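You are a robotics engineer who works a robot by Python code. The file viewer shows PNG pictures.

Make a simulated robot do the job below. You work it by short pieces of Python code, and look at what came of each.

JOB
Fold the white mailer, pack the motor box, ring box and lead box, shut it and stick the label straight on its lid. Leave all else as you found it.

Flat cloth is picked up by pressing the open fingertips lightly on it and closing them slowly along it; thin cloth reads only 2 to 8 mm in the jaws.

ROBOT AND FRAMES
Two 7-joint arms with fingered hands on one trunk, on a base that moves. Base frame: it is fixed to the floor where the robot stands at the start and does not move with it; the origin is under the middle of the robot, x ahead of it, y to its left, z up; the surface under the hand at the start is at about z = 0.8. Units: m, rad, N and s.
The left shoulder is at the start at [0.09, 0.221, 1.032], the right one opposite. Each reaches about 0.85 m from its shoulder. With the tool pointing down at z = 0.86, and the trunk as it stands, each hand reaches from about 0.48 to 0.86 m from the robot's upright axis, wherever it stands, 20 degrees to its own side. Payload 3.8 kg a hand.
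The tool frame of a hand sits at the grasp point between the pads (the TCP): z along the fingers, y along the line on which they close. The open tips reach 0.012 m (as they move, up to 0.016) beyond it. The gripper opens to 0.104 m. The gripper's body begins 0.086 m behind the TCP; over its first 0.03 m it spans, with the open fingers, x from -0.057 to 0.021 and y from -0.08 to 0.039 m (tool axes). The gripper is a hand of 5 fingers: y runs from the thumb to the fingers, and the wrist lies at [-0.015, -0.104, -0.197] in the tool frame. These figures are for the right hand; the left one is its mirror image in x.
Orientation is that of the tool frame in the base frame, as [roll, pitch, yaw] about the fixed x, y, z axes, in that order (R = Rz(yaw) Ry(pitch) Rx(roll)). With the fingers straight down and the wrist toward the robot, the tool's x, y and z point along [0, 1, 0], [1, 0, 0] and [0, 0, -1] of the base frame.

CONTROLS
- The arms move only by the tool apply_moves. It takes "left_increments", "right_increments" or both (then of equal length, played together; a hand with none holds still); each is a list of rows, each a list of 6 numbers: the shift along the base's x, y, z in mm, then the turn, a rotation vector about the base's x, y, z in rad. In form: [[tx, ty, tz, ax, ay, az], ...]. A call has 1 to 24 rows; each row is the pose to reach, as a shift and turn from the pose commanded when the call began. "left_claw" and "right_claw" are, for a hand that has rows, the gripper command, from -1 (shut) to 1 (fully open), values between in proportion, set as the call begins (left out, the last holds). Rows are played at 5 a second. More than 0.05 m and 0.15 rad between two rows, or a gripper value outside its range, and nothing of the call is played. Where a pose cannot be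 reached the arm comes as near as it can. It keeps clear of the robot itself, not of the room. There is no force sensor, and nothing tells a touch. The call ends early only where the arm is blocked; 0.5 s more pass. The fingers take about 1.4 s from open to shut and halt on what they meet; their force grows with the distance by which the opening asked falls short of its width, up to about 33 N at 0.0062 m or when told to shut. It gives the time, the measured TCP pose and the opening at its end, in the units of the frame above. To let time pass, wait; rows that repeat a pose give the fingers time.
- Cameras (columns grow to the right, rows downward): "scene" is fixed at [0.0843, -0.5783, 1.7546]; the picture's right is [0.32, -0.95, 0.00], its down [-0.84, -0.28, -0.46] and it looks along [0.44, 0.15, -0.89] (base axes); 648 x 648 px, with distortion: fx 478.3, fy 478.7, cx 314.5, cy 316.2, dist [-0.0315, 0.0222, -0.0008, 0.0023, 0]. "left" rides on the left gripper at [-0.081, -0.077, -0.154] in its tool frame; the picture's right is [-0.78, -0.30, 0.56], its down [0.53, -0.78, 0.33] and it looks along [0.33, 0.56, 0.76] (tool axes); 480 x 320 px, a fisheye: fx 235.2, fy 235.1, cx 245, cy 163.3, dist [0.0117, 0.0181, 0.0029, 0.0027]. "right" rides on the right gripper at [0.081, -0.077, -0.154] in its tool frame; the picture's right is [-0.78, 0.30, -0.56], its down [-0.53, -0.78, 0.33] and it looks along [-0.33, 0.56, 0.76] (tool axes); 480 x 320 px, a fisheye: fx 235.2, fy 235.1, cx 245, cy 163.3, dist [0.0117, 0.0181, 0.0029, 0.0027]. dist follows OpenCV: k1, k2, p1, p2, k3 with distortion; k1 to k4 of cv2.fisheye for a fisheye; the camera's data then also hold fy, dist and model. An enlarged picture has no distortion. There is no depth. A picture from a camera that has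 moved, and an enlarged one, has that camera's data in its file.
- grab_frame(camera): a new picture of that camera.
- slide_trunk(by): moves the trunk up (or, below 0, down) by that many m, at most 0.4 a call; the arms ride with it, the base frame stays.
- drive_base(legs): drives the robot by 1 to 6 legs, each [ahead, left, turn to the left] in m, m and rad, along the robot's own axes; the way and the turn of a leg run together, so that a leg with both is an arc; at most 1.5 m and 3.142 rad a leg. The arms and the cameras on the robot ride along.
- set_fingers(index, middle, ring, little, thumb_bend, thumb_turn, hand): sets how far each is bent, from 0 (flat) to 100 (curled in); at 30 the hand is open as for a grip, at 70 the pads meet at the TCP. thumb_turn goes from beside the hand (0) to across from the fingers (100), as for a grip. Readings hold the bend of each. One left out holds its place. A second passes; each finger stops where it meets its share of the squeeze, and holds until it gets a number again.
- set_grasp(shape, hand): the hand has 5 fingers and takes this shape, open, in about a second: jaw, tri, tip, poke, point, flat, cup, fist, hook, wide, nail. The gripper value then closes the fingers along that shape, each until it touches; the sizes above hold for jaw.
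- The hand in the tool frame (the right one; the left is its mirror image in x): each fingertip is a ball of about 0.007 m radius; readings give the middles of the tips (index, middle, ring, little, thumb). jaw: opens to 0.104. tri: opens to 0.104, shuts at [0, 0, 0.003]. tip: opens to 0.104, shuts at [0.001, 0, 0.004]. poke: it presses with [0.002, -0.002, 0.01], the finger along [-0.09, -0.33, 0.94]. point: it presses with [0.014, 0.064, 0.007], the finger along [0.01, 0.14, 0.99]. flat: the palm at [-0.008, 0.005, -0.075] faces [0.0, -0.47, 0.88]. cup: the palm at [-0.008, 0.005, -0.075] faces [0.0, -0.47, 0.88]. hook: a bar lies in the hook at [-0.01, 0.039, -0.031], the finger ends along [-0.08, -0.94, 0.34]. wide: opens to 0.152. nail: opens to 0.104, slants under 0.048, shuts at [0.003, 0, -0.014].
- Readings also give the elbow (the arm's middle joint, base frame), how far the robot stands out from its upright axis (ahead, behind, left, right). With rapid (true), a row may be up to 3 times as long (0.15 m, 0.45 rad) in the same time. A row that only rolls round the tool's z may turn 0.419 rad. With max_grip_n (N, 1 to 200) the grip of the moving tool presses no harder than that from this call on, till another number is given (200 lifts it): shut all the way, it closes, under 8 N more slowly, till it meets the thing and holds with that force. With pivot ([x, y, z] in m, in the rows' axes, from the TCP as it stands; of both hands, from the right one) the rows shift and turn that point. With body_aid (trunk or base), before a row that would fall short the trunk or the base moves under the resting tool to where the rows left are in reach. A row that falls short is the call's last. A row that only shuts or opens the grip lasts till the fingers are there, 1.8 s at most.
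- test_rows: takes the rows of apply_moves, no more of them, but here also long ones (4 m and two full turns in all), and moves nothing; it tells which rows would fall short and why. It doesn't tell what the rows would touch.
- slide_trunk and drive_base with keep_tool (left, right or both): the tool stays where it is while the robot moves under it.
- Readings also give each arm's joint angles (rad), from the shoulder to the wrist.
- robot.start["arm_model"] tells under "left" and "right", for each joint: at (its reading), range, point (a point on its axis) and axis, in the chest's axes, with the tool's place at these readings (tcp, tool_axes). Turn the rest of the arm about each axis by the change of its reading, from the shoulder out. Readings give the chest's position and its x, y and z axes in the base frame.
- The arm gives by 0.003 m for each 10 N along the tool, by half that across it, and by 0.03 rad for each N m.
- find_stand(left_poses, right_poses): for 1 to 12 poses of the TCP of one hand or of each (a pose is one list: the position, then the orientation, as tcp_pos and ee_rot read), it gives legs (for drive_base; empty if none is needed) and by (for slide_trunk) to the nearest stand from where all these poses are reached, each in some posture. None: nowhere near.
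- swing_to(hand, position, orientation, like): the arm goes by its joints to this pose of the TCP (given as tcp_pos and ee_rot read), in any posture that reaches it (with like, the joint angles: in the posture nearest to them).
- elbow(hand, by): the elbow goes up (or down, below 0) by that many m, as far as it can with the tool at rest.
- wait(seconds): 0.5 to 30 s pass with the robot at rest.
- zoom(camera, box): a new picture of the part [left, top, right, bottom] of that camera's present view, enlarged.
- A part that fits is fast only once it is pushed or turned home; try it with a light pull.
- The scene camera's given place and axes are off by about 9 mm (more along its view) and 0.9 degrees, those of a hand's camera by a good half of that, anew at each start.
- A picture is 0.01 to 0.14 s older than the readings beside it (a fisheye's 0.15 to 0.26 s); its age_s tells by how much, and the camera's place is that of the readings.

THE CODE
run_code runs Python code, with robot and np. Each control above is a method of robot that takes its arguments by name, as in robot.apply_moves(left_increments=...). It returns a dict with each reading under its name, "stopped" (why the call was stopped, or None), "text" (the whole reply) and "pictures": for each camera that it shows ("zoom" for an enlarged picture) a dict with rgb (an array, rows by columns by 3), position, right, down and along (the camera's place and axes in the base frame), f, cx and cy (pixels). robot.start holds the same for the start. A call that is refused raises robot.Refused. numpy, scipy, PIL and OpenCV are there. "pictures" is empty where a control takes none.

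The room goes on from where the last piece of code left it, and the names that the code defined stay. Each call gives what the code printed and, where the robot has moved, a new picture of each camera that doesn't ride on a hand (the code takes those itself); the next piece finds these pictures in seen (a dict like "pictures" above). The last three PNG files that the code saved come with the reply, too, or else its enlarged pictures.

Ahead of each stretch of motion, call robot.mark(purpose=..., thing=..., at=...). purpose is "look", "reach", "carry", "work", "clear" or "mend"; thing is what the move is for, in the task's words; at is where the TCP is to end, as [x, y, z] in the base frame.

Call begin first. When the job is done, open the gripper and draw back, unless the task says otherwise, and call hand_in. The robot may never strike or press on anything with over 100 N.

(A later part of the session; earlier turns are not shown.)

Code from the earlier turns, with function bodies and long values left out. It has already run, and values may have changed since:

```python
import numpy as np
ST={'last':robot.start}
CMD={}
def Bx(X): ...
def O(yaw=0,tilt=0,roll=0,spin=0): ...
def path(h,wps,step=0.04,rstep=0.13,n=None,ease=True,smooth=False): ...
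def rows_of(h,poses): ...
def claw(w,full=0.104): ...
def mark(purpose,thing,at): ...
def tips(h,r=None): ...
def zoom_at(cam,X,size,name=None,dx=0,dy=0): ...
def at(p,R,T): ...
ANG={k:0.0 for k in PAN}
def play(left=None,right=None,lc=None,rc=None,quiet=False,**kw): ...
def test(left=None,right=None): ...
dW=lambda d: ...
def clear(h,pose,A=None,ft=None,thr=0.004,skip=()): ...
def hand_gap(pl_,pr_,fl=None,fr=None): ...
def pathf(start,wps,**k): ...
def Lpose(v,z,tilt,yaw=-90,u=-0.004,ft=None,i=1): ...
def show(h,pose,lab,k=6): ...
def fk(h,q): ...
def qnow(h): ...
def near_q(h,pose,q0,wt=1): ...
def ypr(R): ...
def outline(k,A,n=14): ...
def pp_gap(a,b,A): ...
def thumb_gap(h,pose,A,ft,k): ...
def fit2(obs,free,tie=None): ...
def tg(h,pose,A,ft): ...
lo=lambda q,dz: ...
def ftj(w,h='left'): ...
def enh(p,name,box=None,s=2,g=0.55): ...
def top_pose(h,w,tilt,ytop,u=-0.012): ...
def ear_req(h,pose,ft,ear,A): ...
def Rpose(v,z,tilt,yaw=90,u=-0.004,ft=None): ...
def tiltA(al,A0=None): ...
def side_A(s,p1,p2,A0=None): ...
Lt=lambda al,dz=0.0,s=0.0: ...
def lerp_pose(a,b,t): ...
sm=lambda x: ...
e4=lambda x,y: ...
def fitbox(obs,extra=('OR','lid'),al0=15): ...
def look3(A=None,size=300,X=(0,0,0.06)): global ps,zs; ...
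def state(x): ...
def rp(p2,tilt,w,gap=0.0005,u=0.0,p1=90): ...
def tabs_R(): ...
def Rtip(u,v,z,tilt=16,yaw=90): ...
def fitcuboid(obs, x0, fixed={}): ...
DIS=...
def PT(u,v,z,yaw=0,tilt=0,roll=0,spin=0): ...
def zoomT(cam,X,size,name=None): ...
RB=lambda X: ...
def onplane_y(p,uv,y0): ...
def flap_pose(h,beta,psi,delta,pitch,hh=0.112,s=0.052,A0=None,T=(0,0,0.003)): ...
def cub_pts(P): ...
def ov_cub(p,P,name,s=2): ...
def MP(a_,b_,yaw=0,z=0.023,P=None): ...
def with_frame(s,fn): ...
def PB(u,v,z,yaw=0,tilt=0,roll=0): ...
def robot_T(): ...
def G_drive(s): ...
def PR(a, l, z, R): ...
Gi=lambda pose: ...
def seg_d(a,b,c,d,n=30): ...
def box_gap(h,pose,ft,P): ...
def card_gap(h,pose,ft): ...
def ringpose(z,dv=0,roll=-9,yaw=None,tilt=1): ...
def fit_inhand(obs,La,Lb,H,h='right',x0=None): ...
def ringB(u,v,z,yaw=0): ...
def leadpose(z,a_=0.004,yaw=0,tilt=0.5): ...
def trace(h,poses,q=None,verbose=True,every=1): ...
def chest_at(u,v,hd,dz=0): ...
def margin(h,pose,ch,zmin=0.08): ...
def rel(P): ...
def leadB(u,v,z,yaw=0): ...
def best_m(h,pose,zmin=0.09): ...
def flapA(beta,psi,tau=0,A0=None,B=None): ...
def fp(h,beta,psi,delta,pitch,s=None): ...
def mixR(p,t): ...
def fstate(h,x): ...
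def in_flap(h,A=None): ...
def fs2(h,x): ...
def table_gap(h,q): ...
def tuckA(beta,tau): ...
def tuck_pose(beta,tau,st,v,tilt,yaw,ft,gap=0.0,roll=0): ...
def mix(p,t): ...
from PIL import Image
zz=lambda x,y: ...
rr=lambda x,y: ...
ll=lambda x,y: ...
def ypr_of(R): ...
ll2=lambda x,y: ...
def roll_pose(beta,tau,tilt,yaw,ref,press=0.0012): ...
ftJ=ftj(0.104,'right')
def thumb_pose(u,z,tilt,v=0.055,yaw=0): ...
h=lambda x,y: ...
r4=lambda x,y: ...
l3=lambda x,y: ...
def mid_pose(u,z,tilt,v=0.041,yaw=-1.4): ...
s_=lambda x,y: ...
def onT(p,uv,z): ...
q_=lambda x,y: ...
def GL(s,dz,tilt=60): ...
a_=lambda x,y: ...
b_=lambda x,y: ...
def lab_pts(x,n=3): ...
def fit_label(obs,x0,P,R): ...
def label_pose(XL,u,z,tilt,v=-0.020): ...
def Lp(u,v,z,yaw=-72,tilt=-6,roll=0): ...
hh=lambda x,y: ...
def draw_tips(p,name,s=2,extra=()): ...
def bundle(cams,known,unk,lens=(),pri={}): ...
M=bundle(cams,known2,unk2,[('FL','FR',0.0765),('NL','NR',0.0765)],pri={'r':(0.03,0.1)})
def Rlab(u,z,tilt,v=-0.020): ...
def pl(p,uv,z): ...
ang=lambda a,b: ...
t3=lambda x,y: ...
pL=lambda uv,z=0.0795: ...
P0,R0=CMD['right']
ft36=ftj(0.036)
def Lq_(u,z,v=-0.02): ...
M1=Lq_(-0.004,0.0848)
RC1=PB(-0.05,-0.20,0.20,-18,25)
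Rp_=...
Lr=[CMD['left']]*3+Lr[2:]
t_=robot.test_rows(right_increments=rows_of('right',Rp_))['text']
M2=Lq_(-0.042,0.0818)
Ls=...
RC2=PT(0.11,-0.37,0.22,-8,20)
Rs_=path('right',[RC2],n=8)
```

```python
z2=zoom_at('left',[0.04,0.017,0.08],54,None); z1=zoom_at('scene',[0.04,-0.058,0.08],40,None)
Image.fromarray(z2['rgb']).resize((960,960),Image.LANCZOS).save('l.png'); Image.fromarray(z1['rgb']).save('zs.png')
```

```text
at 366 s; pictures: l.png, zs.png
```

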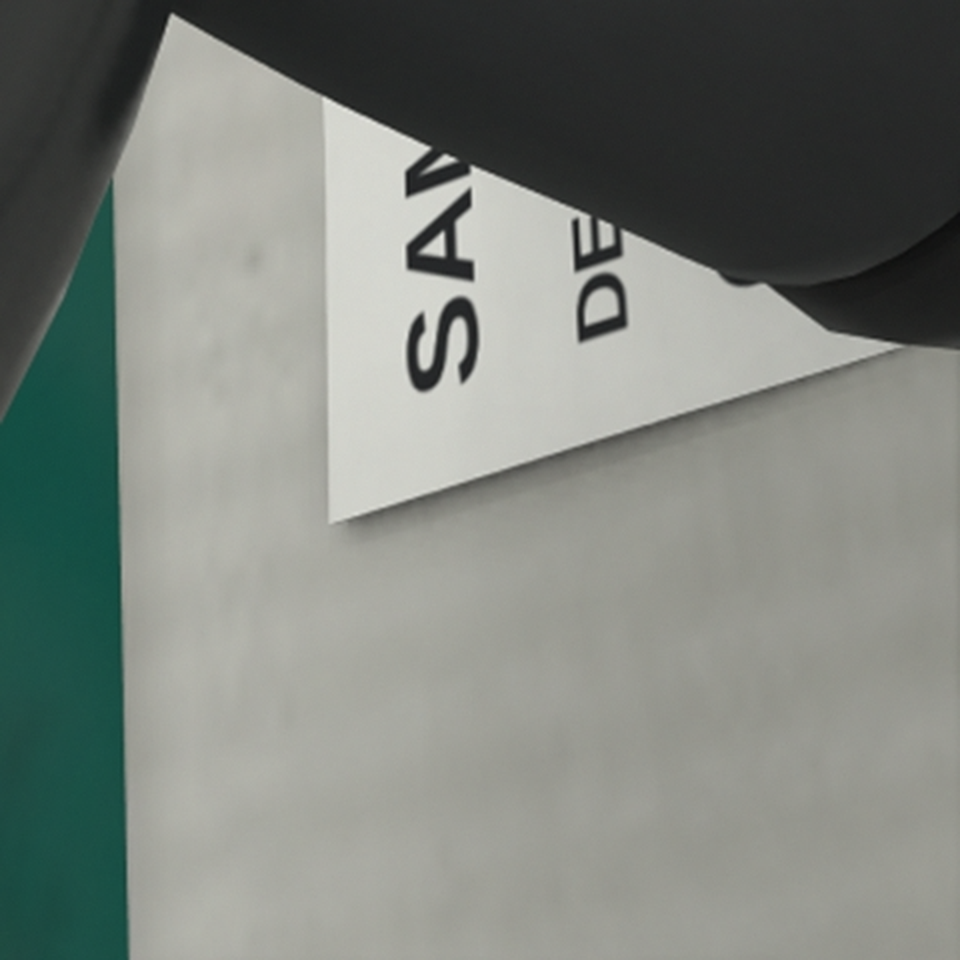

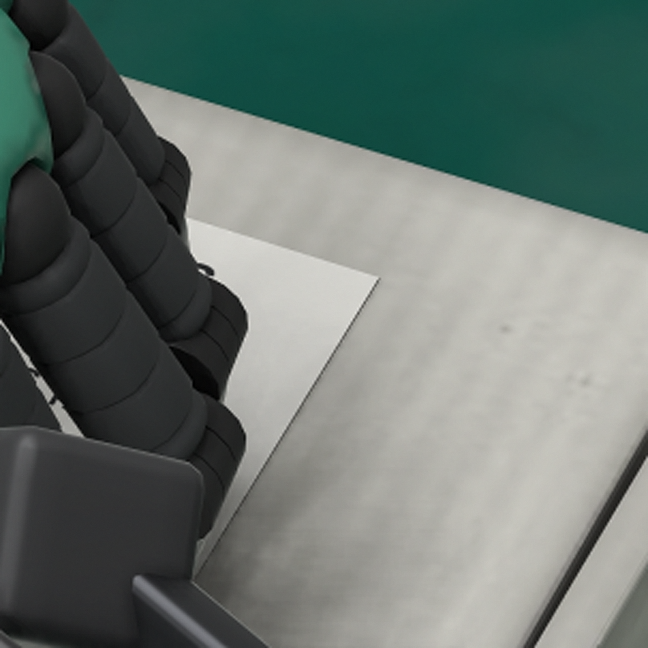

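```python
def Lq2(u,z,v=-0.016,tilt=1.5): return at([u,v,z],O(-80,tilt,0),np.array([0,0,0.0037]))
M3=Lq2(0.049,0.0845)
Lt=path('left',[Lq_(-0.041,0.098),Lq2(0.004,0.108,-0.018,0.7),Lq2(0.048,0.099),Lq2(0.049,0.090),M3],step=0.016,smooth=True,ease=False)+[M3]
print(len(Lt),Bx(ft36@M3[1].T+M3[0]).round(4)); test(left=Lt)
mark('work','label',M3[0])
play(left=Lt)
print(tips('left').round(4))
zl_=zoom_at('left',[0.02,-0.01,0.08],150,None); zs=zoom_at('scene',[0,-0.01,0.08],110,None)
Image.fromarray(zs['rgb']).resize((972,972),Image.LANCZOS).save('zs.png'); Image.fromarray(zl_['rgb']).resize((960,960),Image.LANCZOS).save('l.png')
```

```text
9 [[ 0.0476 -0.0408  0.0844]
 [ 0.0642 -0.0391  0.0853]
 [ 0.0796 -0.0367  0.0891]
 [ 0.0952 -0.0356  0.1007]
 [ 0.0446  0.0092  0.0842]]
left d 0.497..0.566 step 0.018 0.023 every row is in reach
left tcp [ 0.0482 -0.0168  0.0941] err mm [-0.8 -0.9  5.9] rot [ 0.006 -0.005 -0.005] w 0.0364 q [ 1.56  0.14 -0.83  1.06  1.29 -1.42 -0.57] elb [-0.19  0.29  0.18]
right tcp [-0.1452 -0.3328  0.2186] err mm [-3.5 -0.4 -0.7] rot [-0.004  0.001 -0.003] w 0.0985 q [ 1.44  1.66 -0.7   2.35  1.02 -1.43  1.11] elb [-0.56 -0.42  0.26]
[[ 0.0461 -0.0429  0.0905]
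 [ 0.0638 -0.0397  0.0908]
 [ 0.08   -0.0382  0.0933]
 [ 0.095  -0.0366  0.1072]
 [ 0.0439  0.0088  0.0905]]
at 369 s; pictures: scene, zs.png, l.png
```

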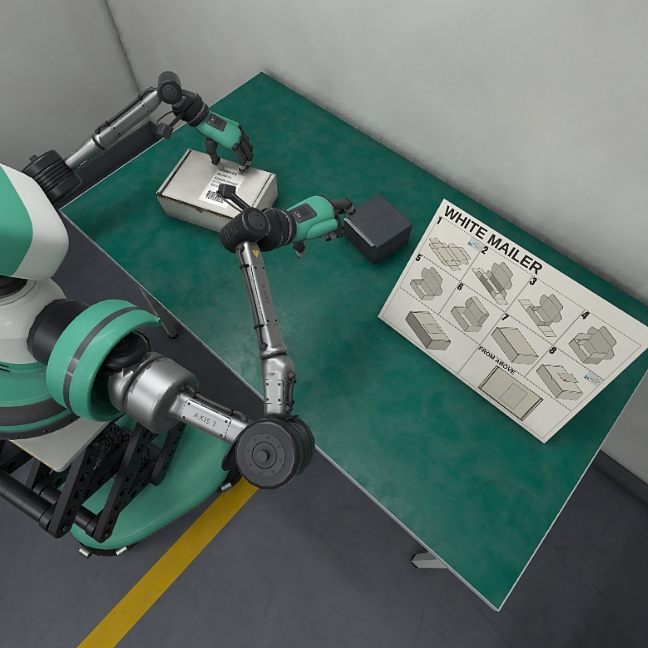

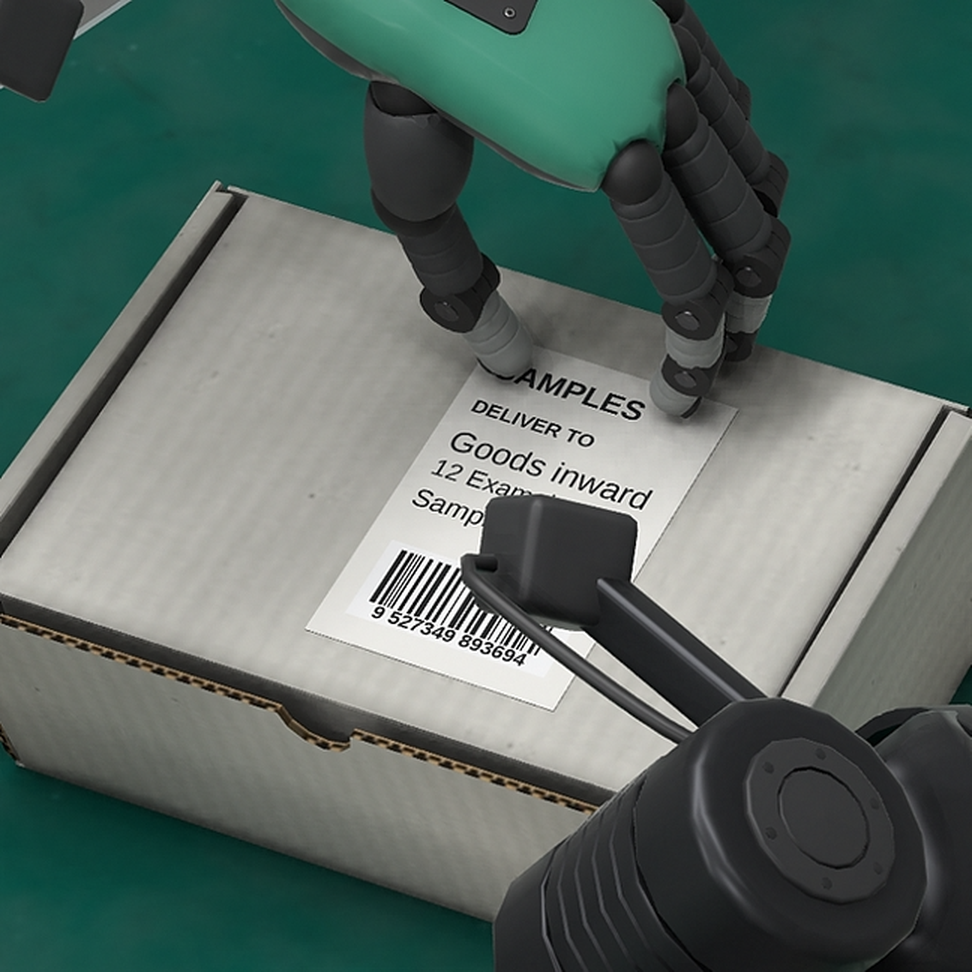

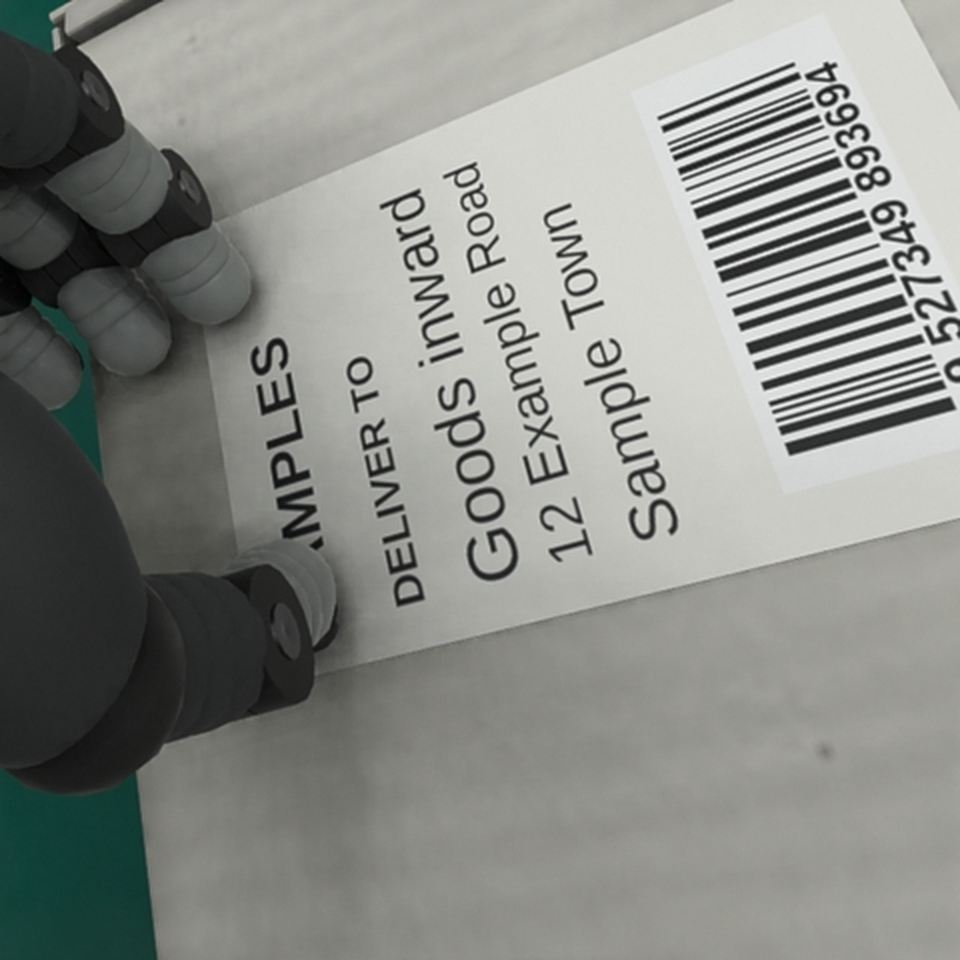

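```python
LE=PB(-0.01,0.17,0.20,-60,8)
Lu=path('left',[Lq2(0.047,0.115,-0.01,2),LE],step=0.035,smooth=True); test(left=Lu)
mark('clear','label',LE[0])
play(left=Lu[:2],quiet=True) if False else None
play(left=Lu,lc=None,quiet=True) if False else None
Lu=[Lq2(0.049,0.099)]+pathf(Lq2(0.049,0.099),[Lq2(0.044,0.13,0.0,3),LE],step=0.035,smooth=True)
play(left=Lu,lc=1.0)
zl_=zoom_at('left',[0.0,-0.02,0.08],130,None); zs=zoom_at('scene',[0,-0.0,0.06],130,None); z2=zoom_at('left',[0.04,0.017,0.08],54,None)
Image.fromarray(zs['rgb']).resize((1296,1296),Image.LANCZOS).save('zs.png'); Image.fromarray(zl_['rgb']).resize((1200,1200),Image.LANCZOS).save('l.png'); Image.fromarray(z2['rgb']).resize((720,720),Image.LANCZOS).save('l2.png')
```

```text
left d 0.439..0.564 step 0.038 0.059 every row is in reach
left tcp [-0.0119  0.1721  0.1999] err mm [-1.9  2.1 -0.1] rot [-0.001 -0.003 -0.004] w 0.0953 q [ 1.4   0.72 -0.52  1.79  1.42 -1.55 -0.12] elb [-0.24  0.46  0.16]
right tcp [-0.1441 -0.3328  0.2196] err mm [-2.4 -0.4  0.3] rot [-0.004  0.001 -0.003] w 0.0985 q [ 1.44  1.66 -0.7   2.35  1.03 -1.43  1.11] elb [-0.56 -0.42  0.26]
at 373 s; pictures: scene, zs.png, l.png, l2.png
```

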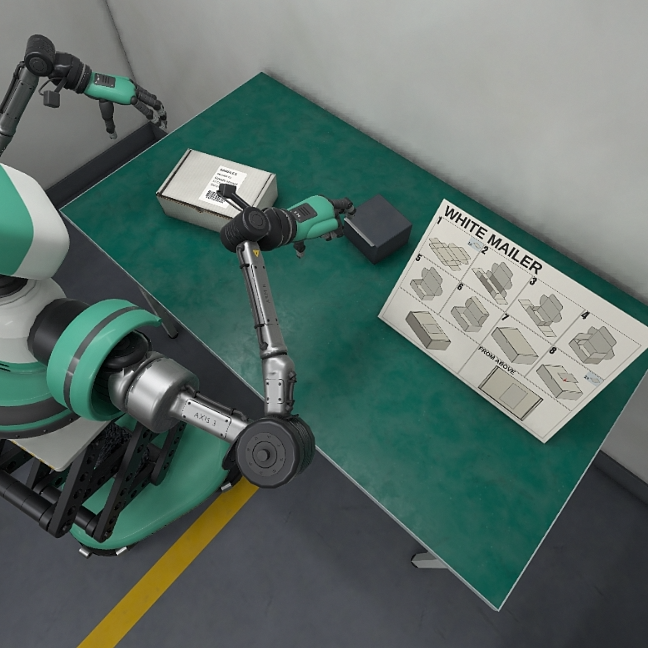

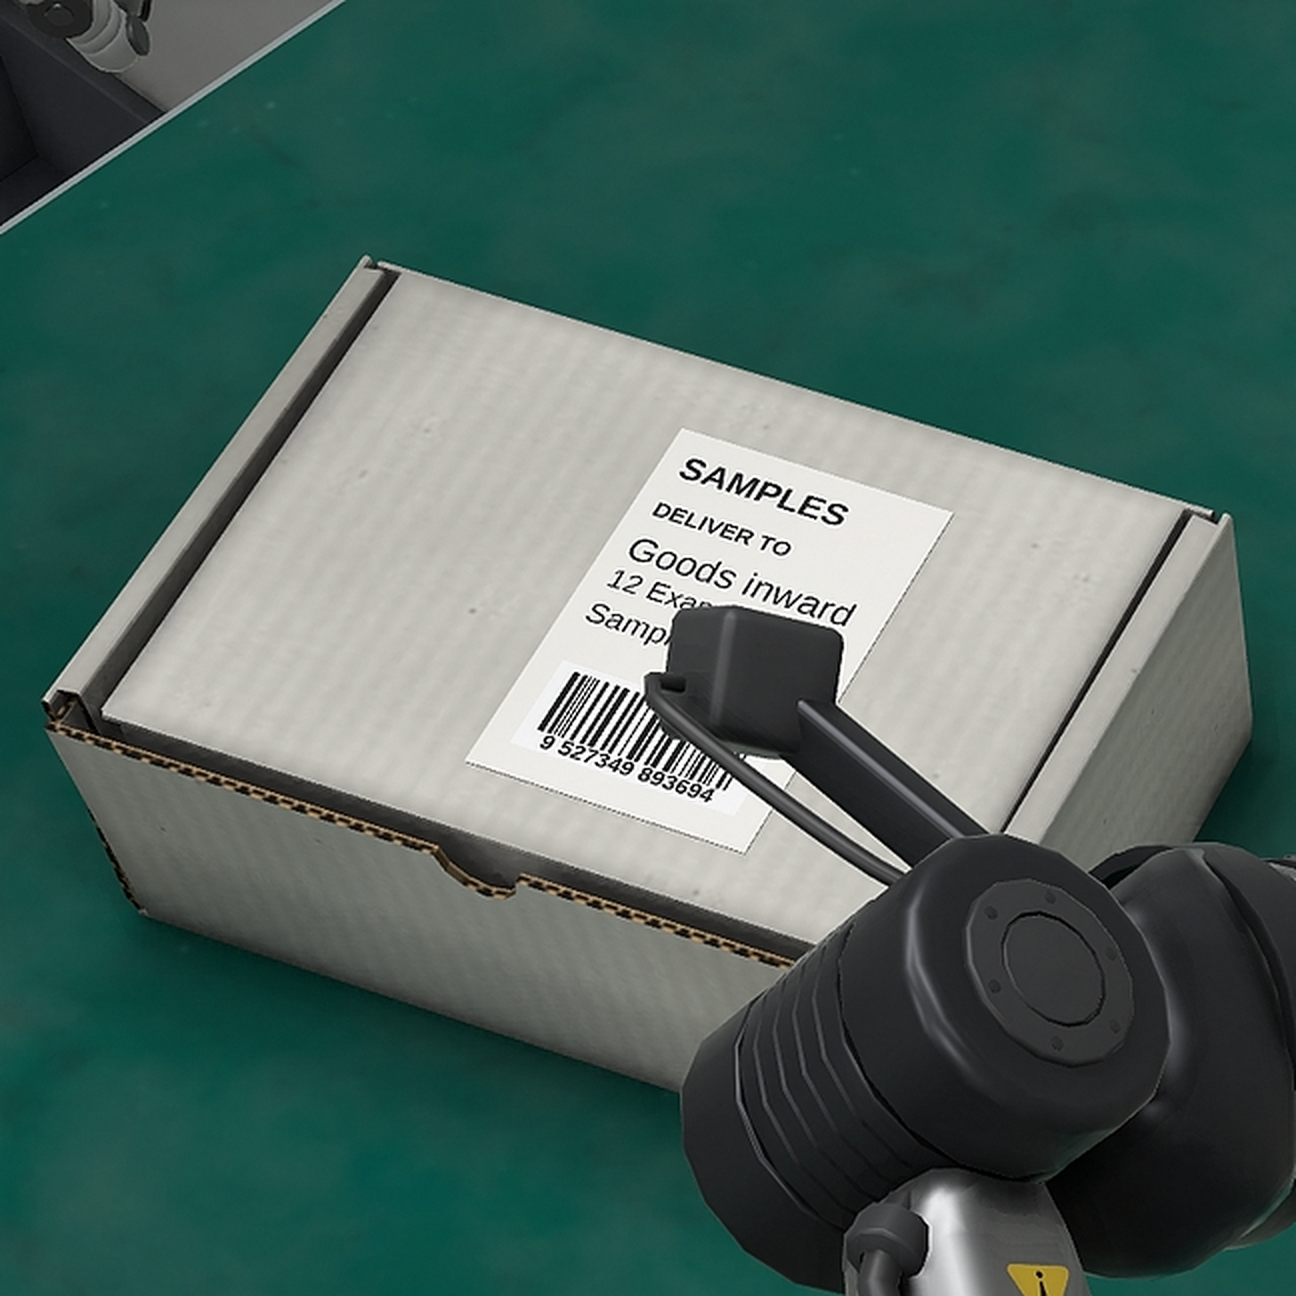

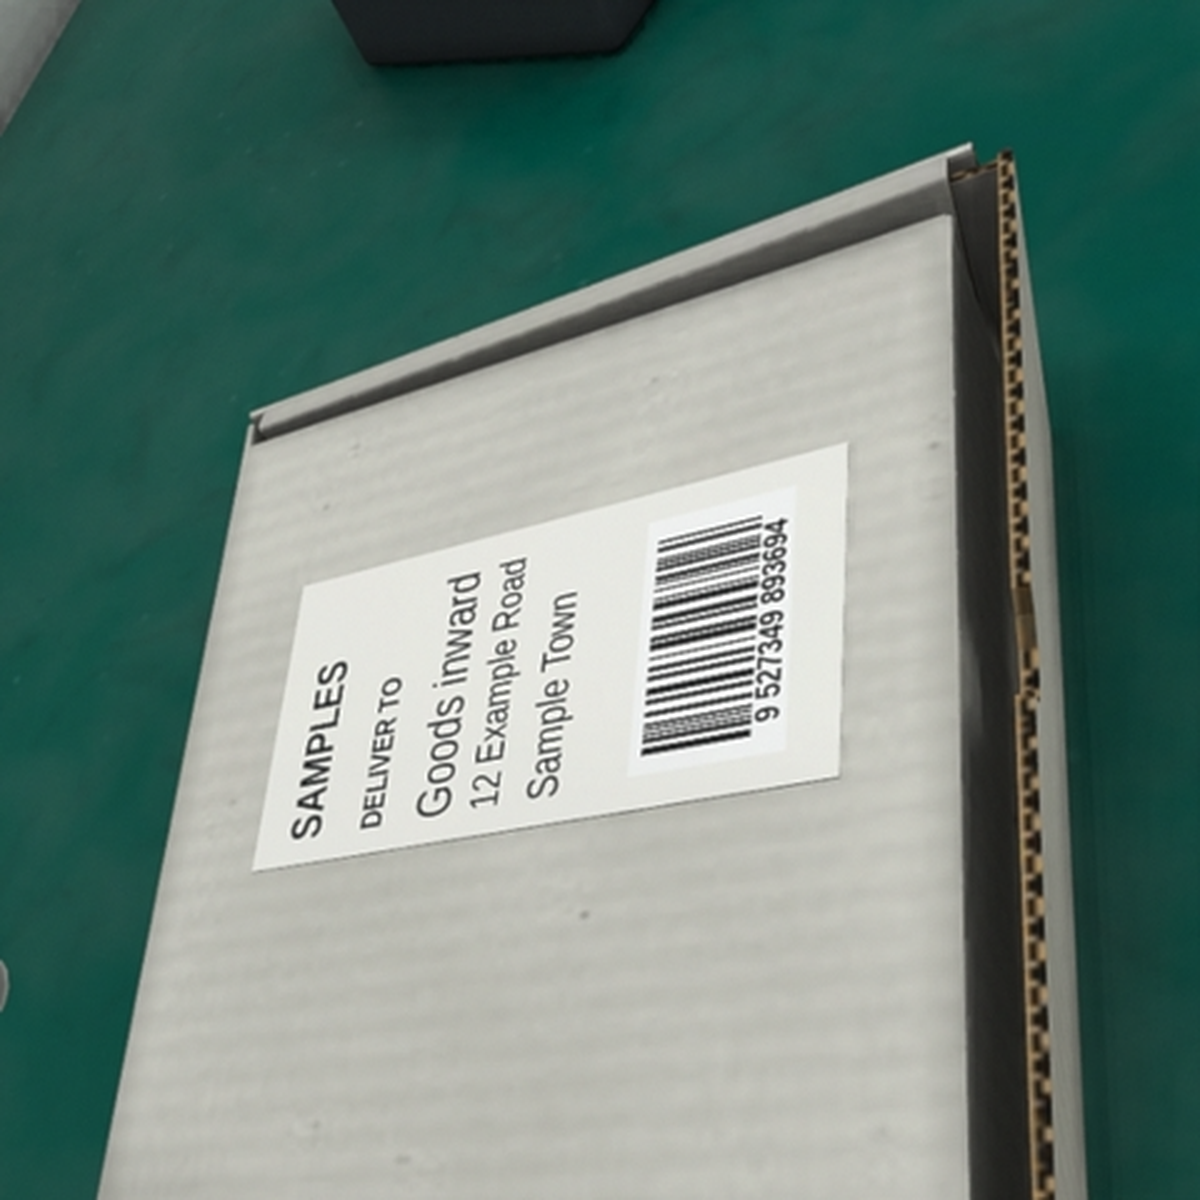

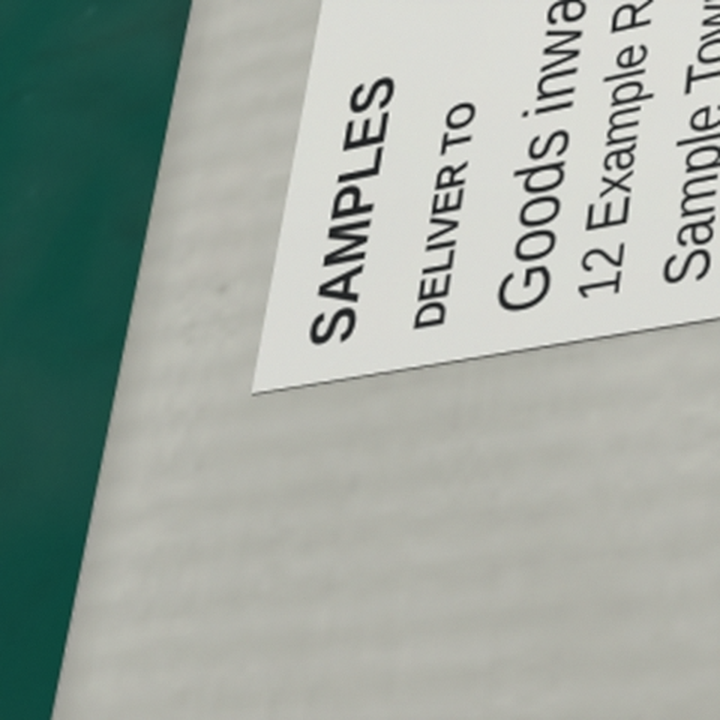

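```python
for nm,uv,z in (('FL',(682,429),0.0795),('FR',(954,512),0.0795),('NR',(745,852),0.0765),('NL',(467,762),0.0765)): M[nm]=pl(zs,uv,z)
c,d=pl(zs,(365,256),0.0805),pl(zs,(1230,516),0.0805); ctr=np.mean([M[k] for k in ('FL','FR','NR','NL')],0)
print({k:M[k].round(4).tolist() for k in ('FL','FR','NR','NL')},'centre',ctr.round(4)); print('far',ang(M['FL'],M['FR']).round(2),'near',ang(M['NL'],M['NR']).round(2),'box',ang(c,d).round(2),'box mid v',((c+d)/2).round(4))
ft25=ftj(0.026)
def Lc_(z,du=0,dv=0): return at([-0.021+du,-0.0215+dv,z],O(-12,0,0),np.array([0,0,0.0037]))
M4=Lc_(0.0815); print(Bx(ft25@M4[1].T+M4[0]).round(4),hand_gap(M4,CMD['right'],fl=ft25))
Lv=path('left',[Lc_(0.125,0,0.02),Lc_(0.098)],step=0.035,rstep=0.12,smooth=True)+[Lc_(0.090),Lc_(0.085),M4]; print(len(Lv)); test(left=Lv)
print([hand_gap(p,CMD['right'],fl=ft25) for p in Lv[::2]],[clear('left',p,ANG,ft25,thr=0.005) for p in Lv])
```

```text
{'FL': [0.0553, 0.0168, 0.0795], 'FR': [0.0549, -0.0595, 0.0795], 'NR': [-0.0602, -0.0582, 0.0765], 'NL': [-0.0597, 0.0174, 0.0765]} centre [-0.0024 -0.0209  0.078 ]
far -0.31 near -0.4 box -0.23 box mid v [ 0.0785 -0.0022  0.0805]
[[-0.0032 -0.0312  0.0809]
 [ 0.0011 -0.015   0.0815]
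 [ 0.0049  0.0002  0.0854]
 [ 0.01    0.0149  0.097 ]
 [-0.0412 -0.0171  0.082 ]] cam-cam 112
13
left d 0.421..0.466 step 0.026 0.108 every row is in reach
['cam-cam 329', 'cam-cam 266', 'cam-cam 195', 'cam-cam 135', 'cam-cam 104', 'cam-cam 107', 'cam-cam 112'] ['', '', '', '', '', '', '', '', '', '', 'lid:i3+4', 'lid:i3-1', 'lid:i3-5']
at 375 s; pictures: scene
```

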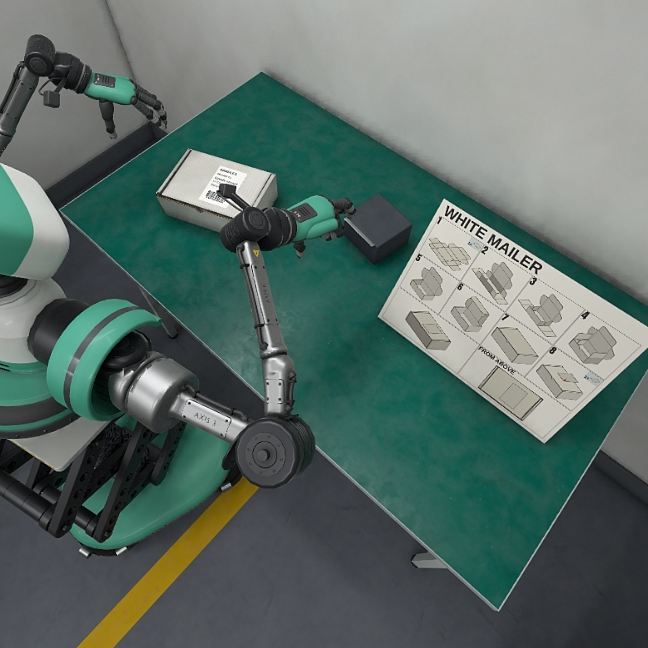

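```python
def Lc_(z,du=0,dv=0): return at([-0.021+du,-0.020+dv,z],O(-12,2.5,0),np.array([0,0,0.0037]))
M4=Lc_(0.0815)
Lv=path('left',[Lc_(0.125,0,0.02),Lc_(0.098)],step=0.035,rstep=0.12,smooth=True)+[Lc_(0.090),Lc_(0.085),M4]
mark('work','label',M4[0])
play(left=Lv,lc=claw(0.026))
print(tips('left').round(4),ST['last']['left_gripper_width'])
zl_=zoom_at('left',[-0.01,-0.02,0.08],170,None); Image.fromarray(zl_['rgb']).resize((960,960),Image.LANCZOS).save('l.png')
```

```text
left tcp [-0.0228 -0.022   0.092 ] err mm [-1.6 -2.   6.8] rot [-0.006  0.     0.002] w 0.0259 q [ 1.55  0.23 -1.12  1.7   0.65 -1.68  1.08] elb [-0.19  0.32  0.16]
right tcp [-0.1461 -0.3331  0.2191] err mm [-4.4 -0.7 -0.2] rot [-0.004  0.001 -0.003] w 0.0985 q [ 1.44  1.66 -0.7   2.35  1.02 -1.43  1.11] elb [-0.56 -0.42  0.26]
[[-0.0039 -0.0322  0.0891]
 [-0.0007 -0.0153  0.0896]
 [ 0.0036  0.0005  0.0928]
 [ 0.0075  0.015   0.105 ]
 [-0.0416 -0.0183  0.0878]] 0.0259
at 379 s; pictures: scene, l.png
```

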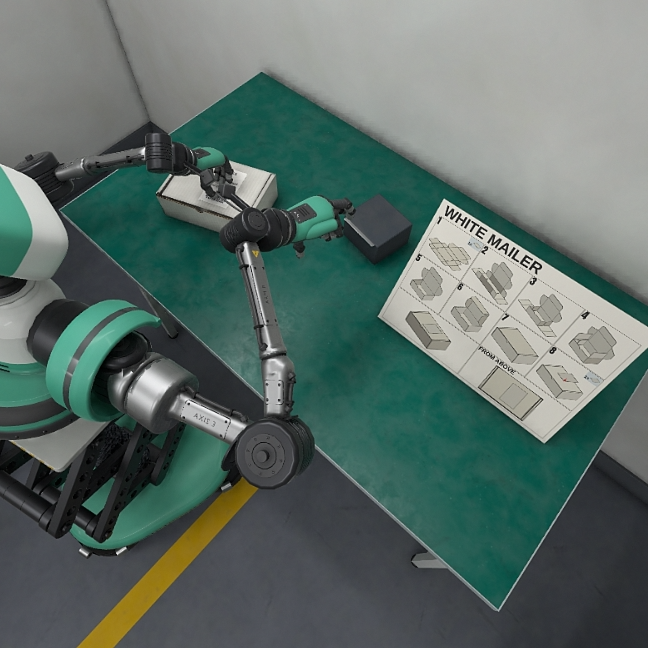

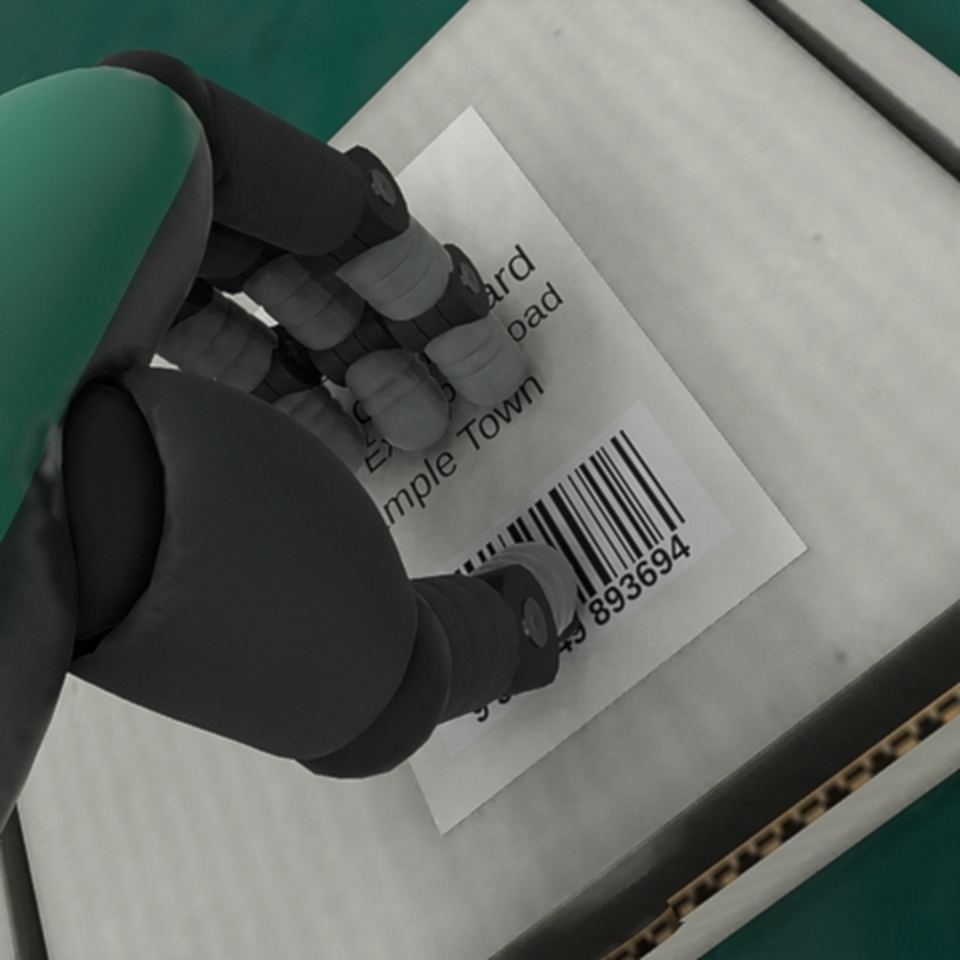

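```python
LE=PB(-0.07,0.17,0.21,-28,10)
Lu=[Lc_(0.099)]+pathf(Lc_(0.099),[Lc_(0.135,-0.005,0.025),LE],step=0.036,smooth=True); test(left=Lu)
mark('clear','label',LE[0])
play(left=Lu,lc=1.0)
s0=robot.start['pictures']['scene']['rgb']; s1=robot.grab_frame(camera='scene')['pictures']['scene']['rgb']
Image.fromarray(np.hstack([s0,s1])).save('cmp.png')
zl_=zoom_at('left',[0.0,0.0,0.06],190,None); zs=zoom_at('scene',[0,-0.0,0.06],130,None)
Image.fromarray(zs['rgb']).resize((972,972),Image.LANCZOS).save('zs.png'); Image.fromarray(zl_['rgb']).resize((1100,1100),Image.LANCZOS).save('l.png')
print(ST['last']['left_gripper_width'],ST['last']['right_gripper_width'])
```

```text
left d 0.335..0.458 step 0.032 0.053 every row is in reach
left tcp [-0.0697  0.1699  0.2084] err mm [ 0.3 -0.1 -1.6] rot [-0.003 -0.002 -0.002] w 0.0951 q [ 1.43  0.86 -0.61  2.22  1.12 -1.64  0.67] elb [-0.26  0.49  0.18]
right tcp [-0.1439 -0.3338  0.2172] err mm [-2.3 -1.4 -2.1] rot [-0.004  0.001 -0.003] w 0.0985 q [ 1.44  1.66 -0.7   2.35  1.02 -1.43  1.11] elb [-0.56 -0.42  0.27]
0.0951 0.0985
at 383 s; pictures: scene, cmp.png, zs.png, l.png
```

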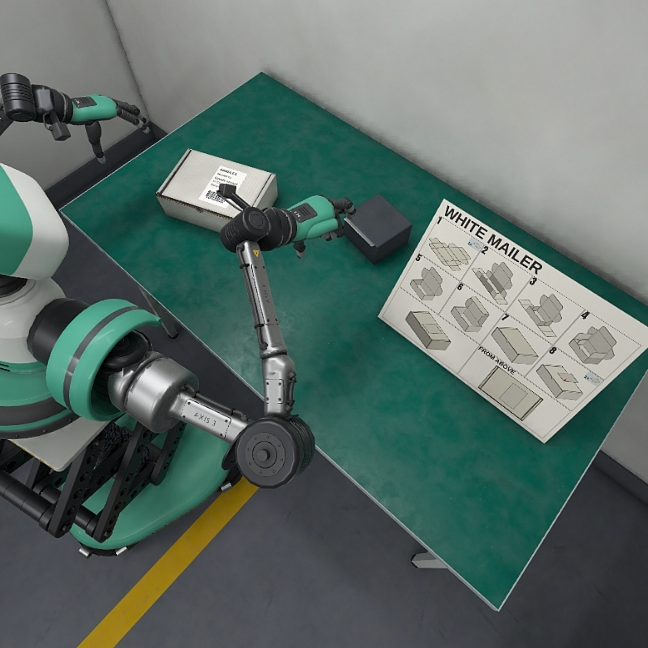

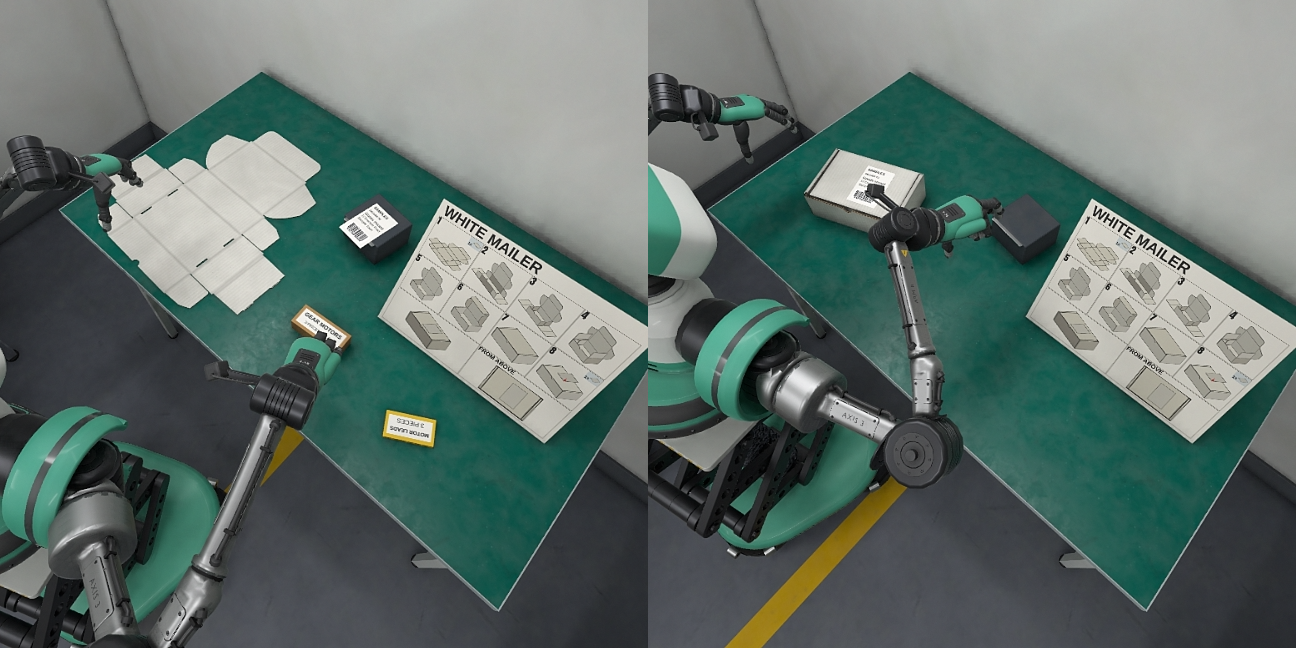

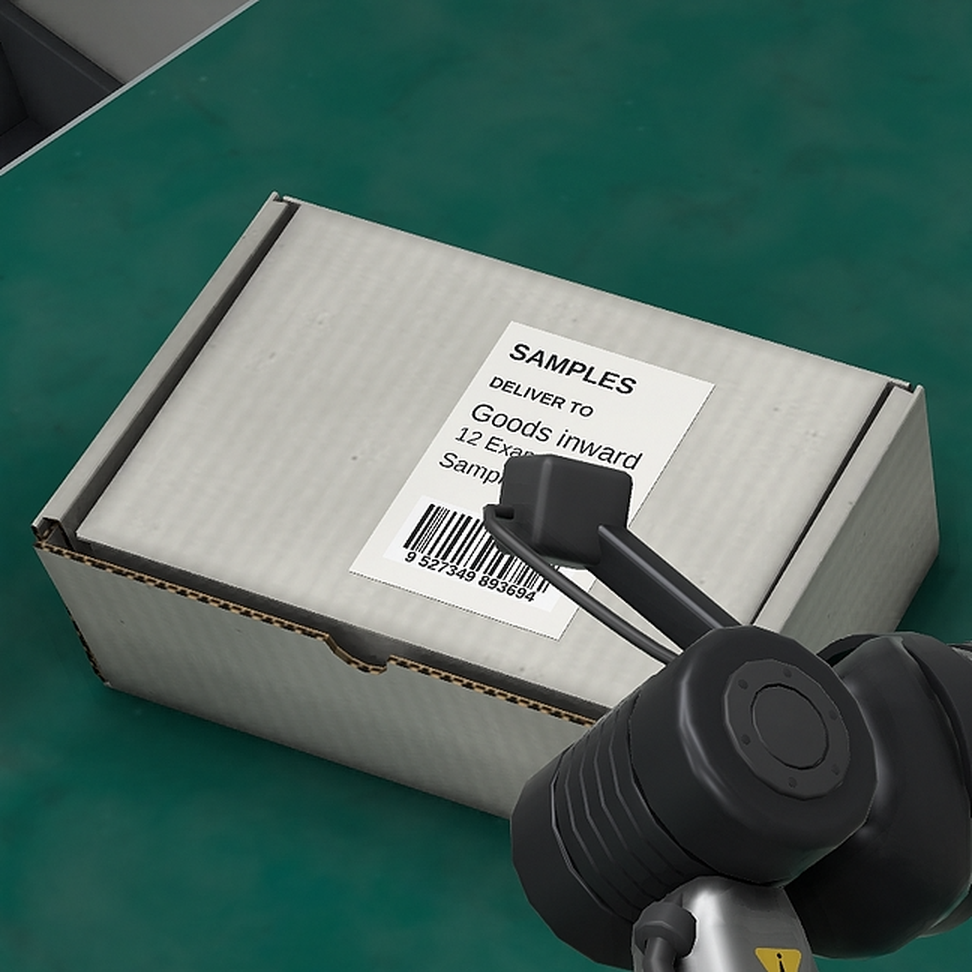

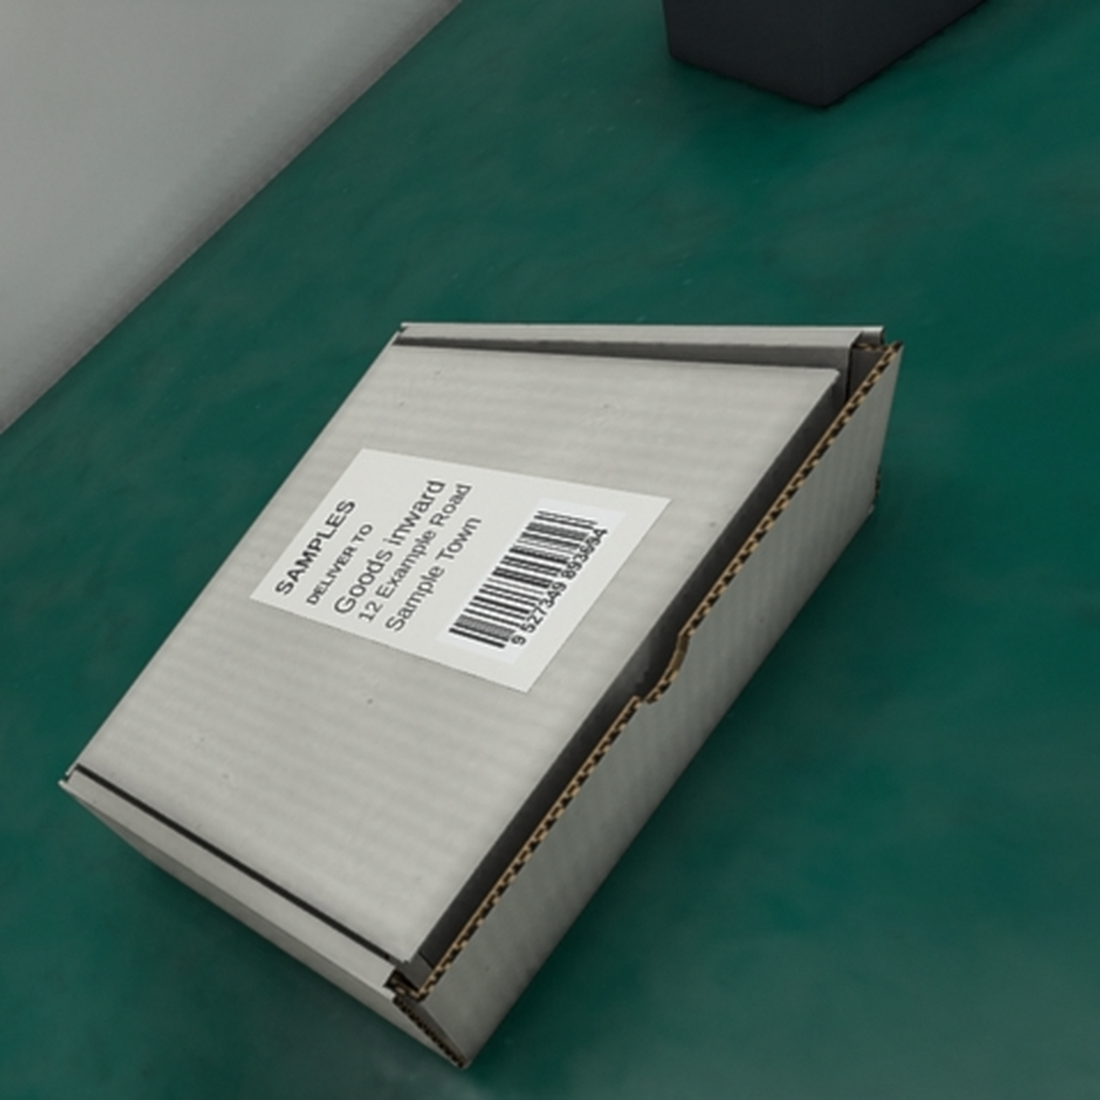

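Request:
hand_in()

```text
Handed in.
```

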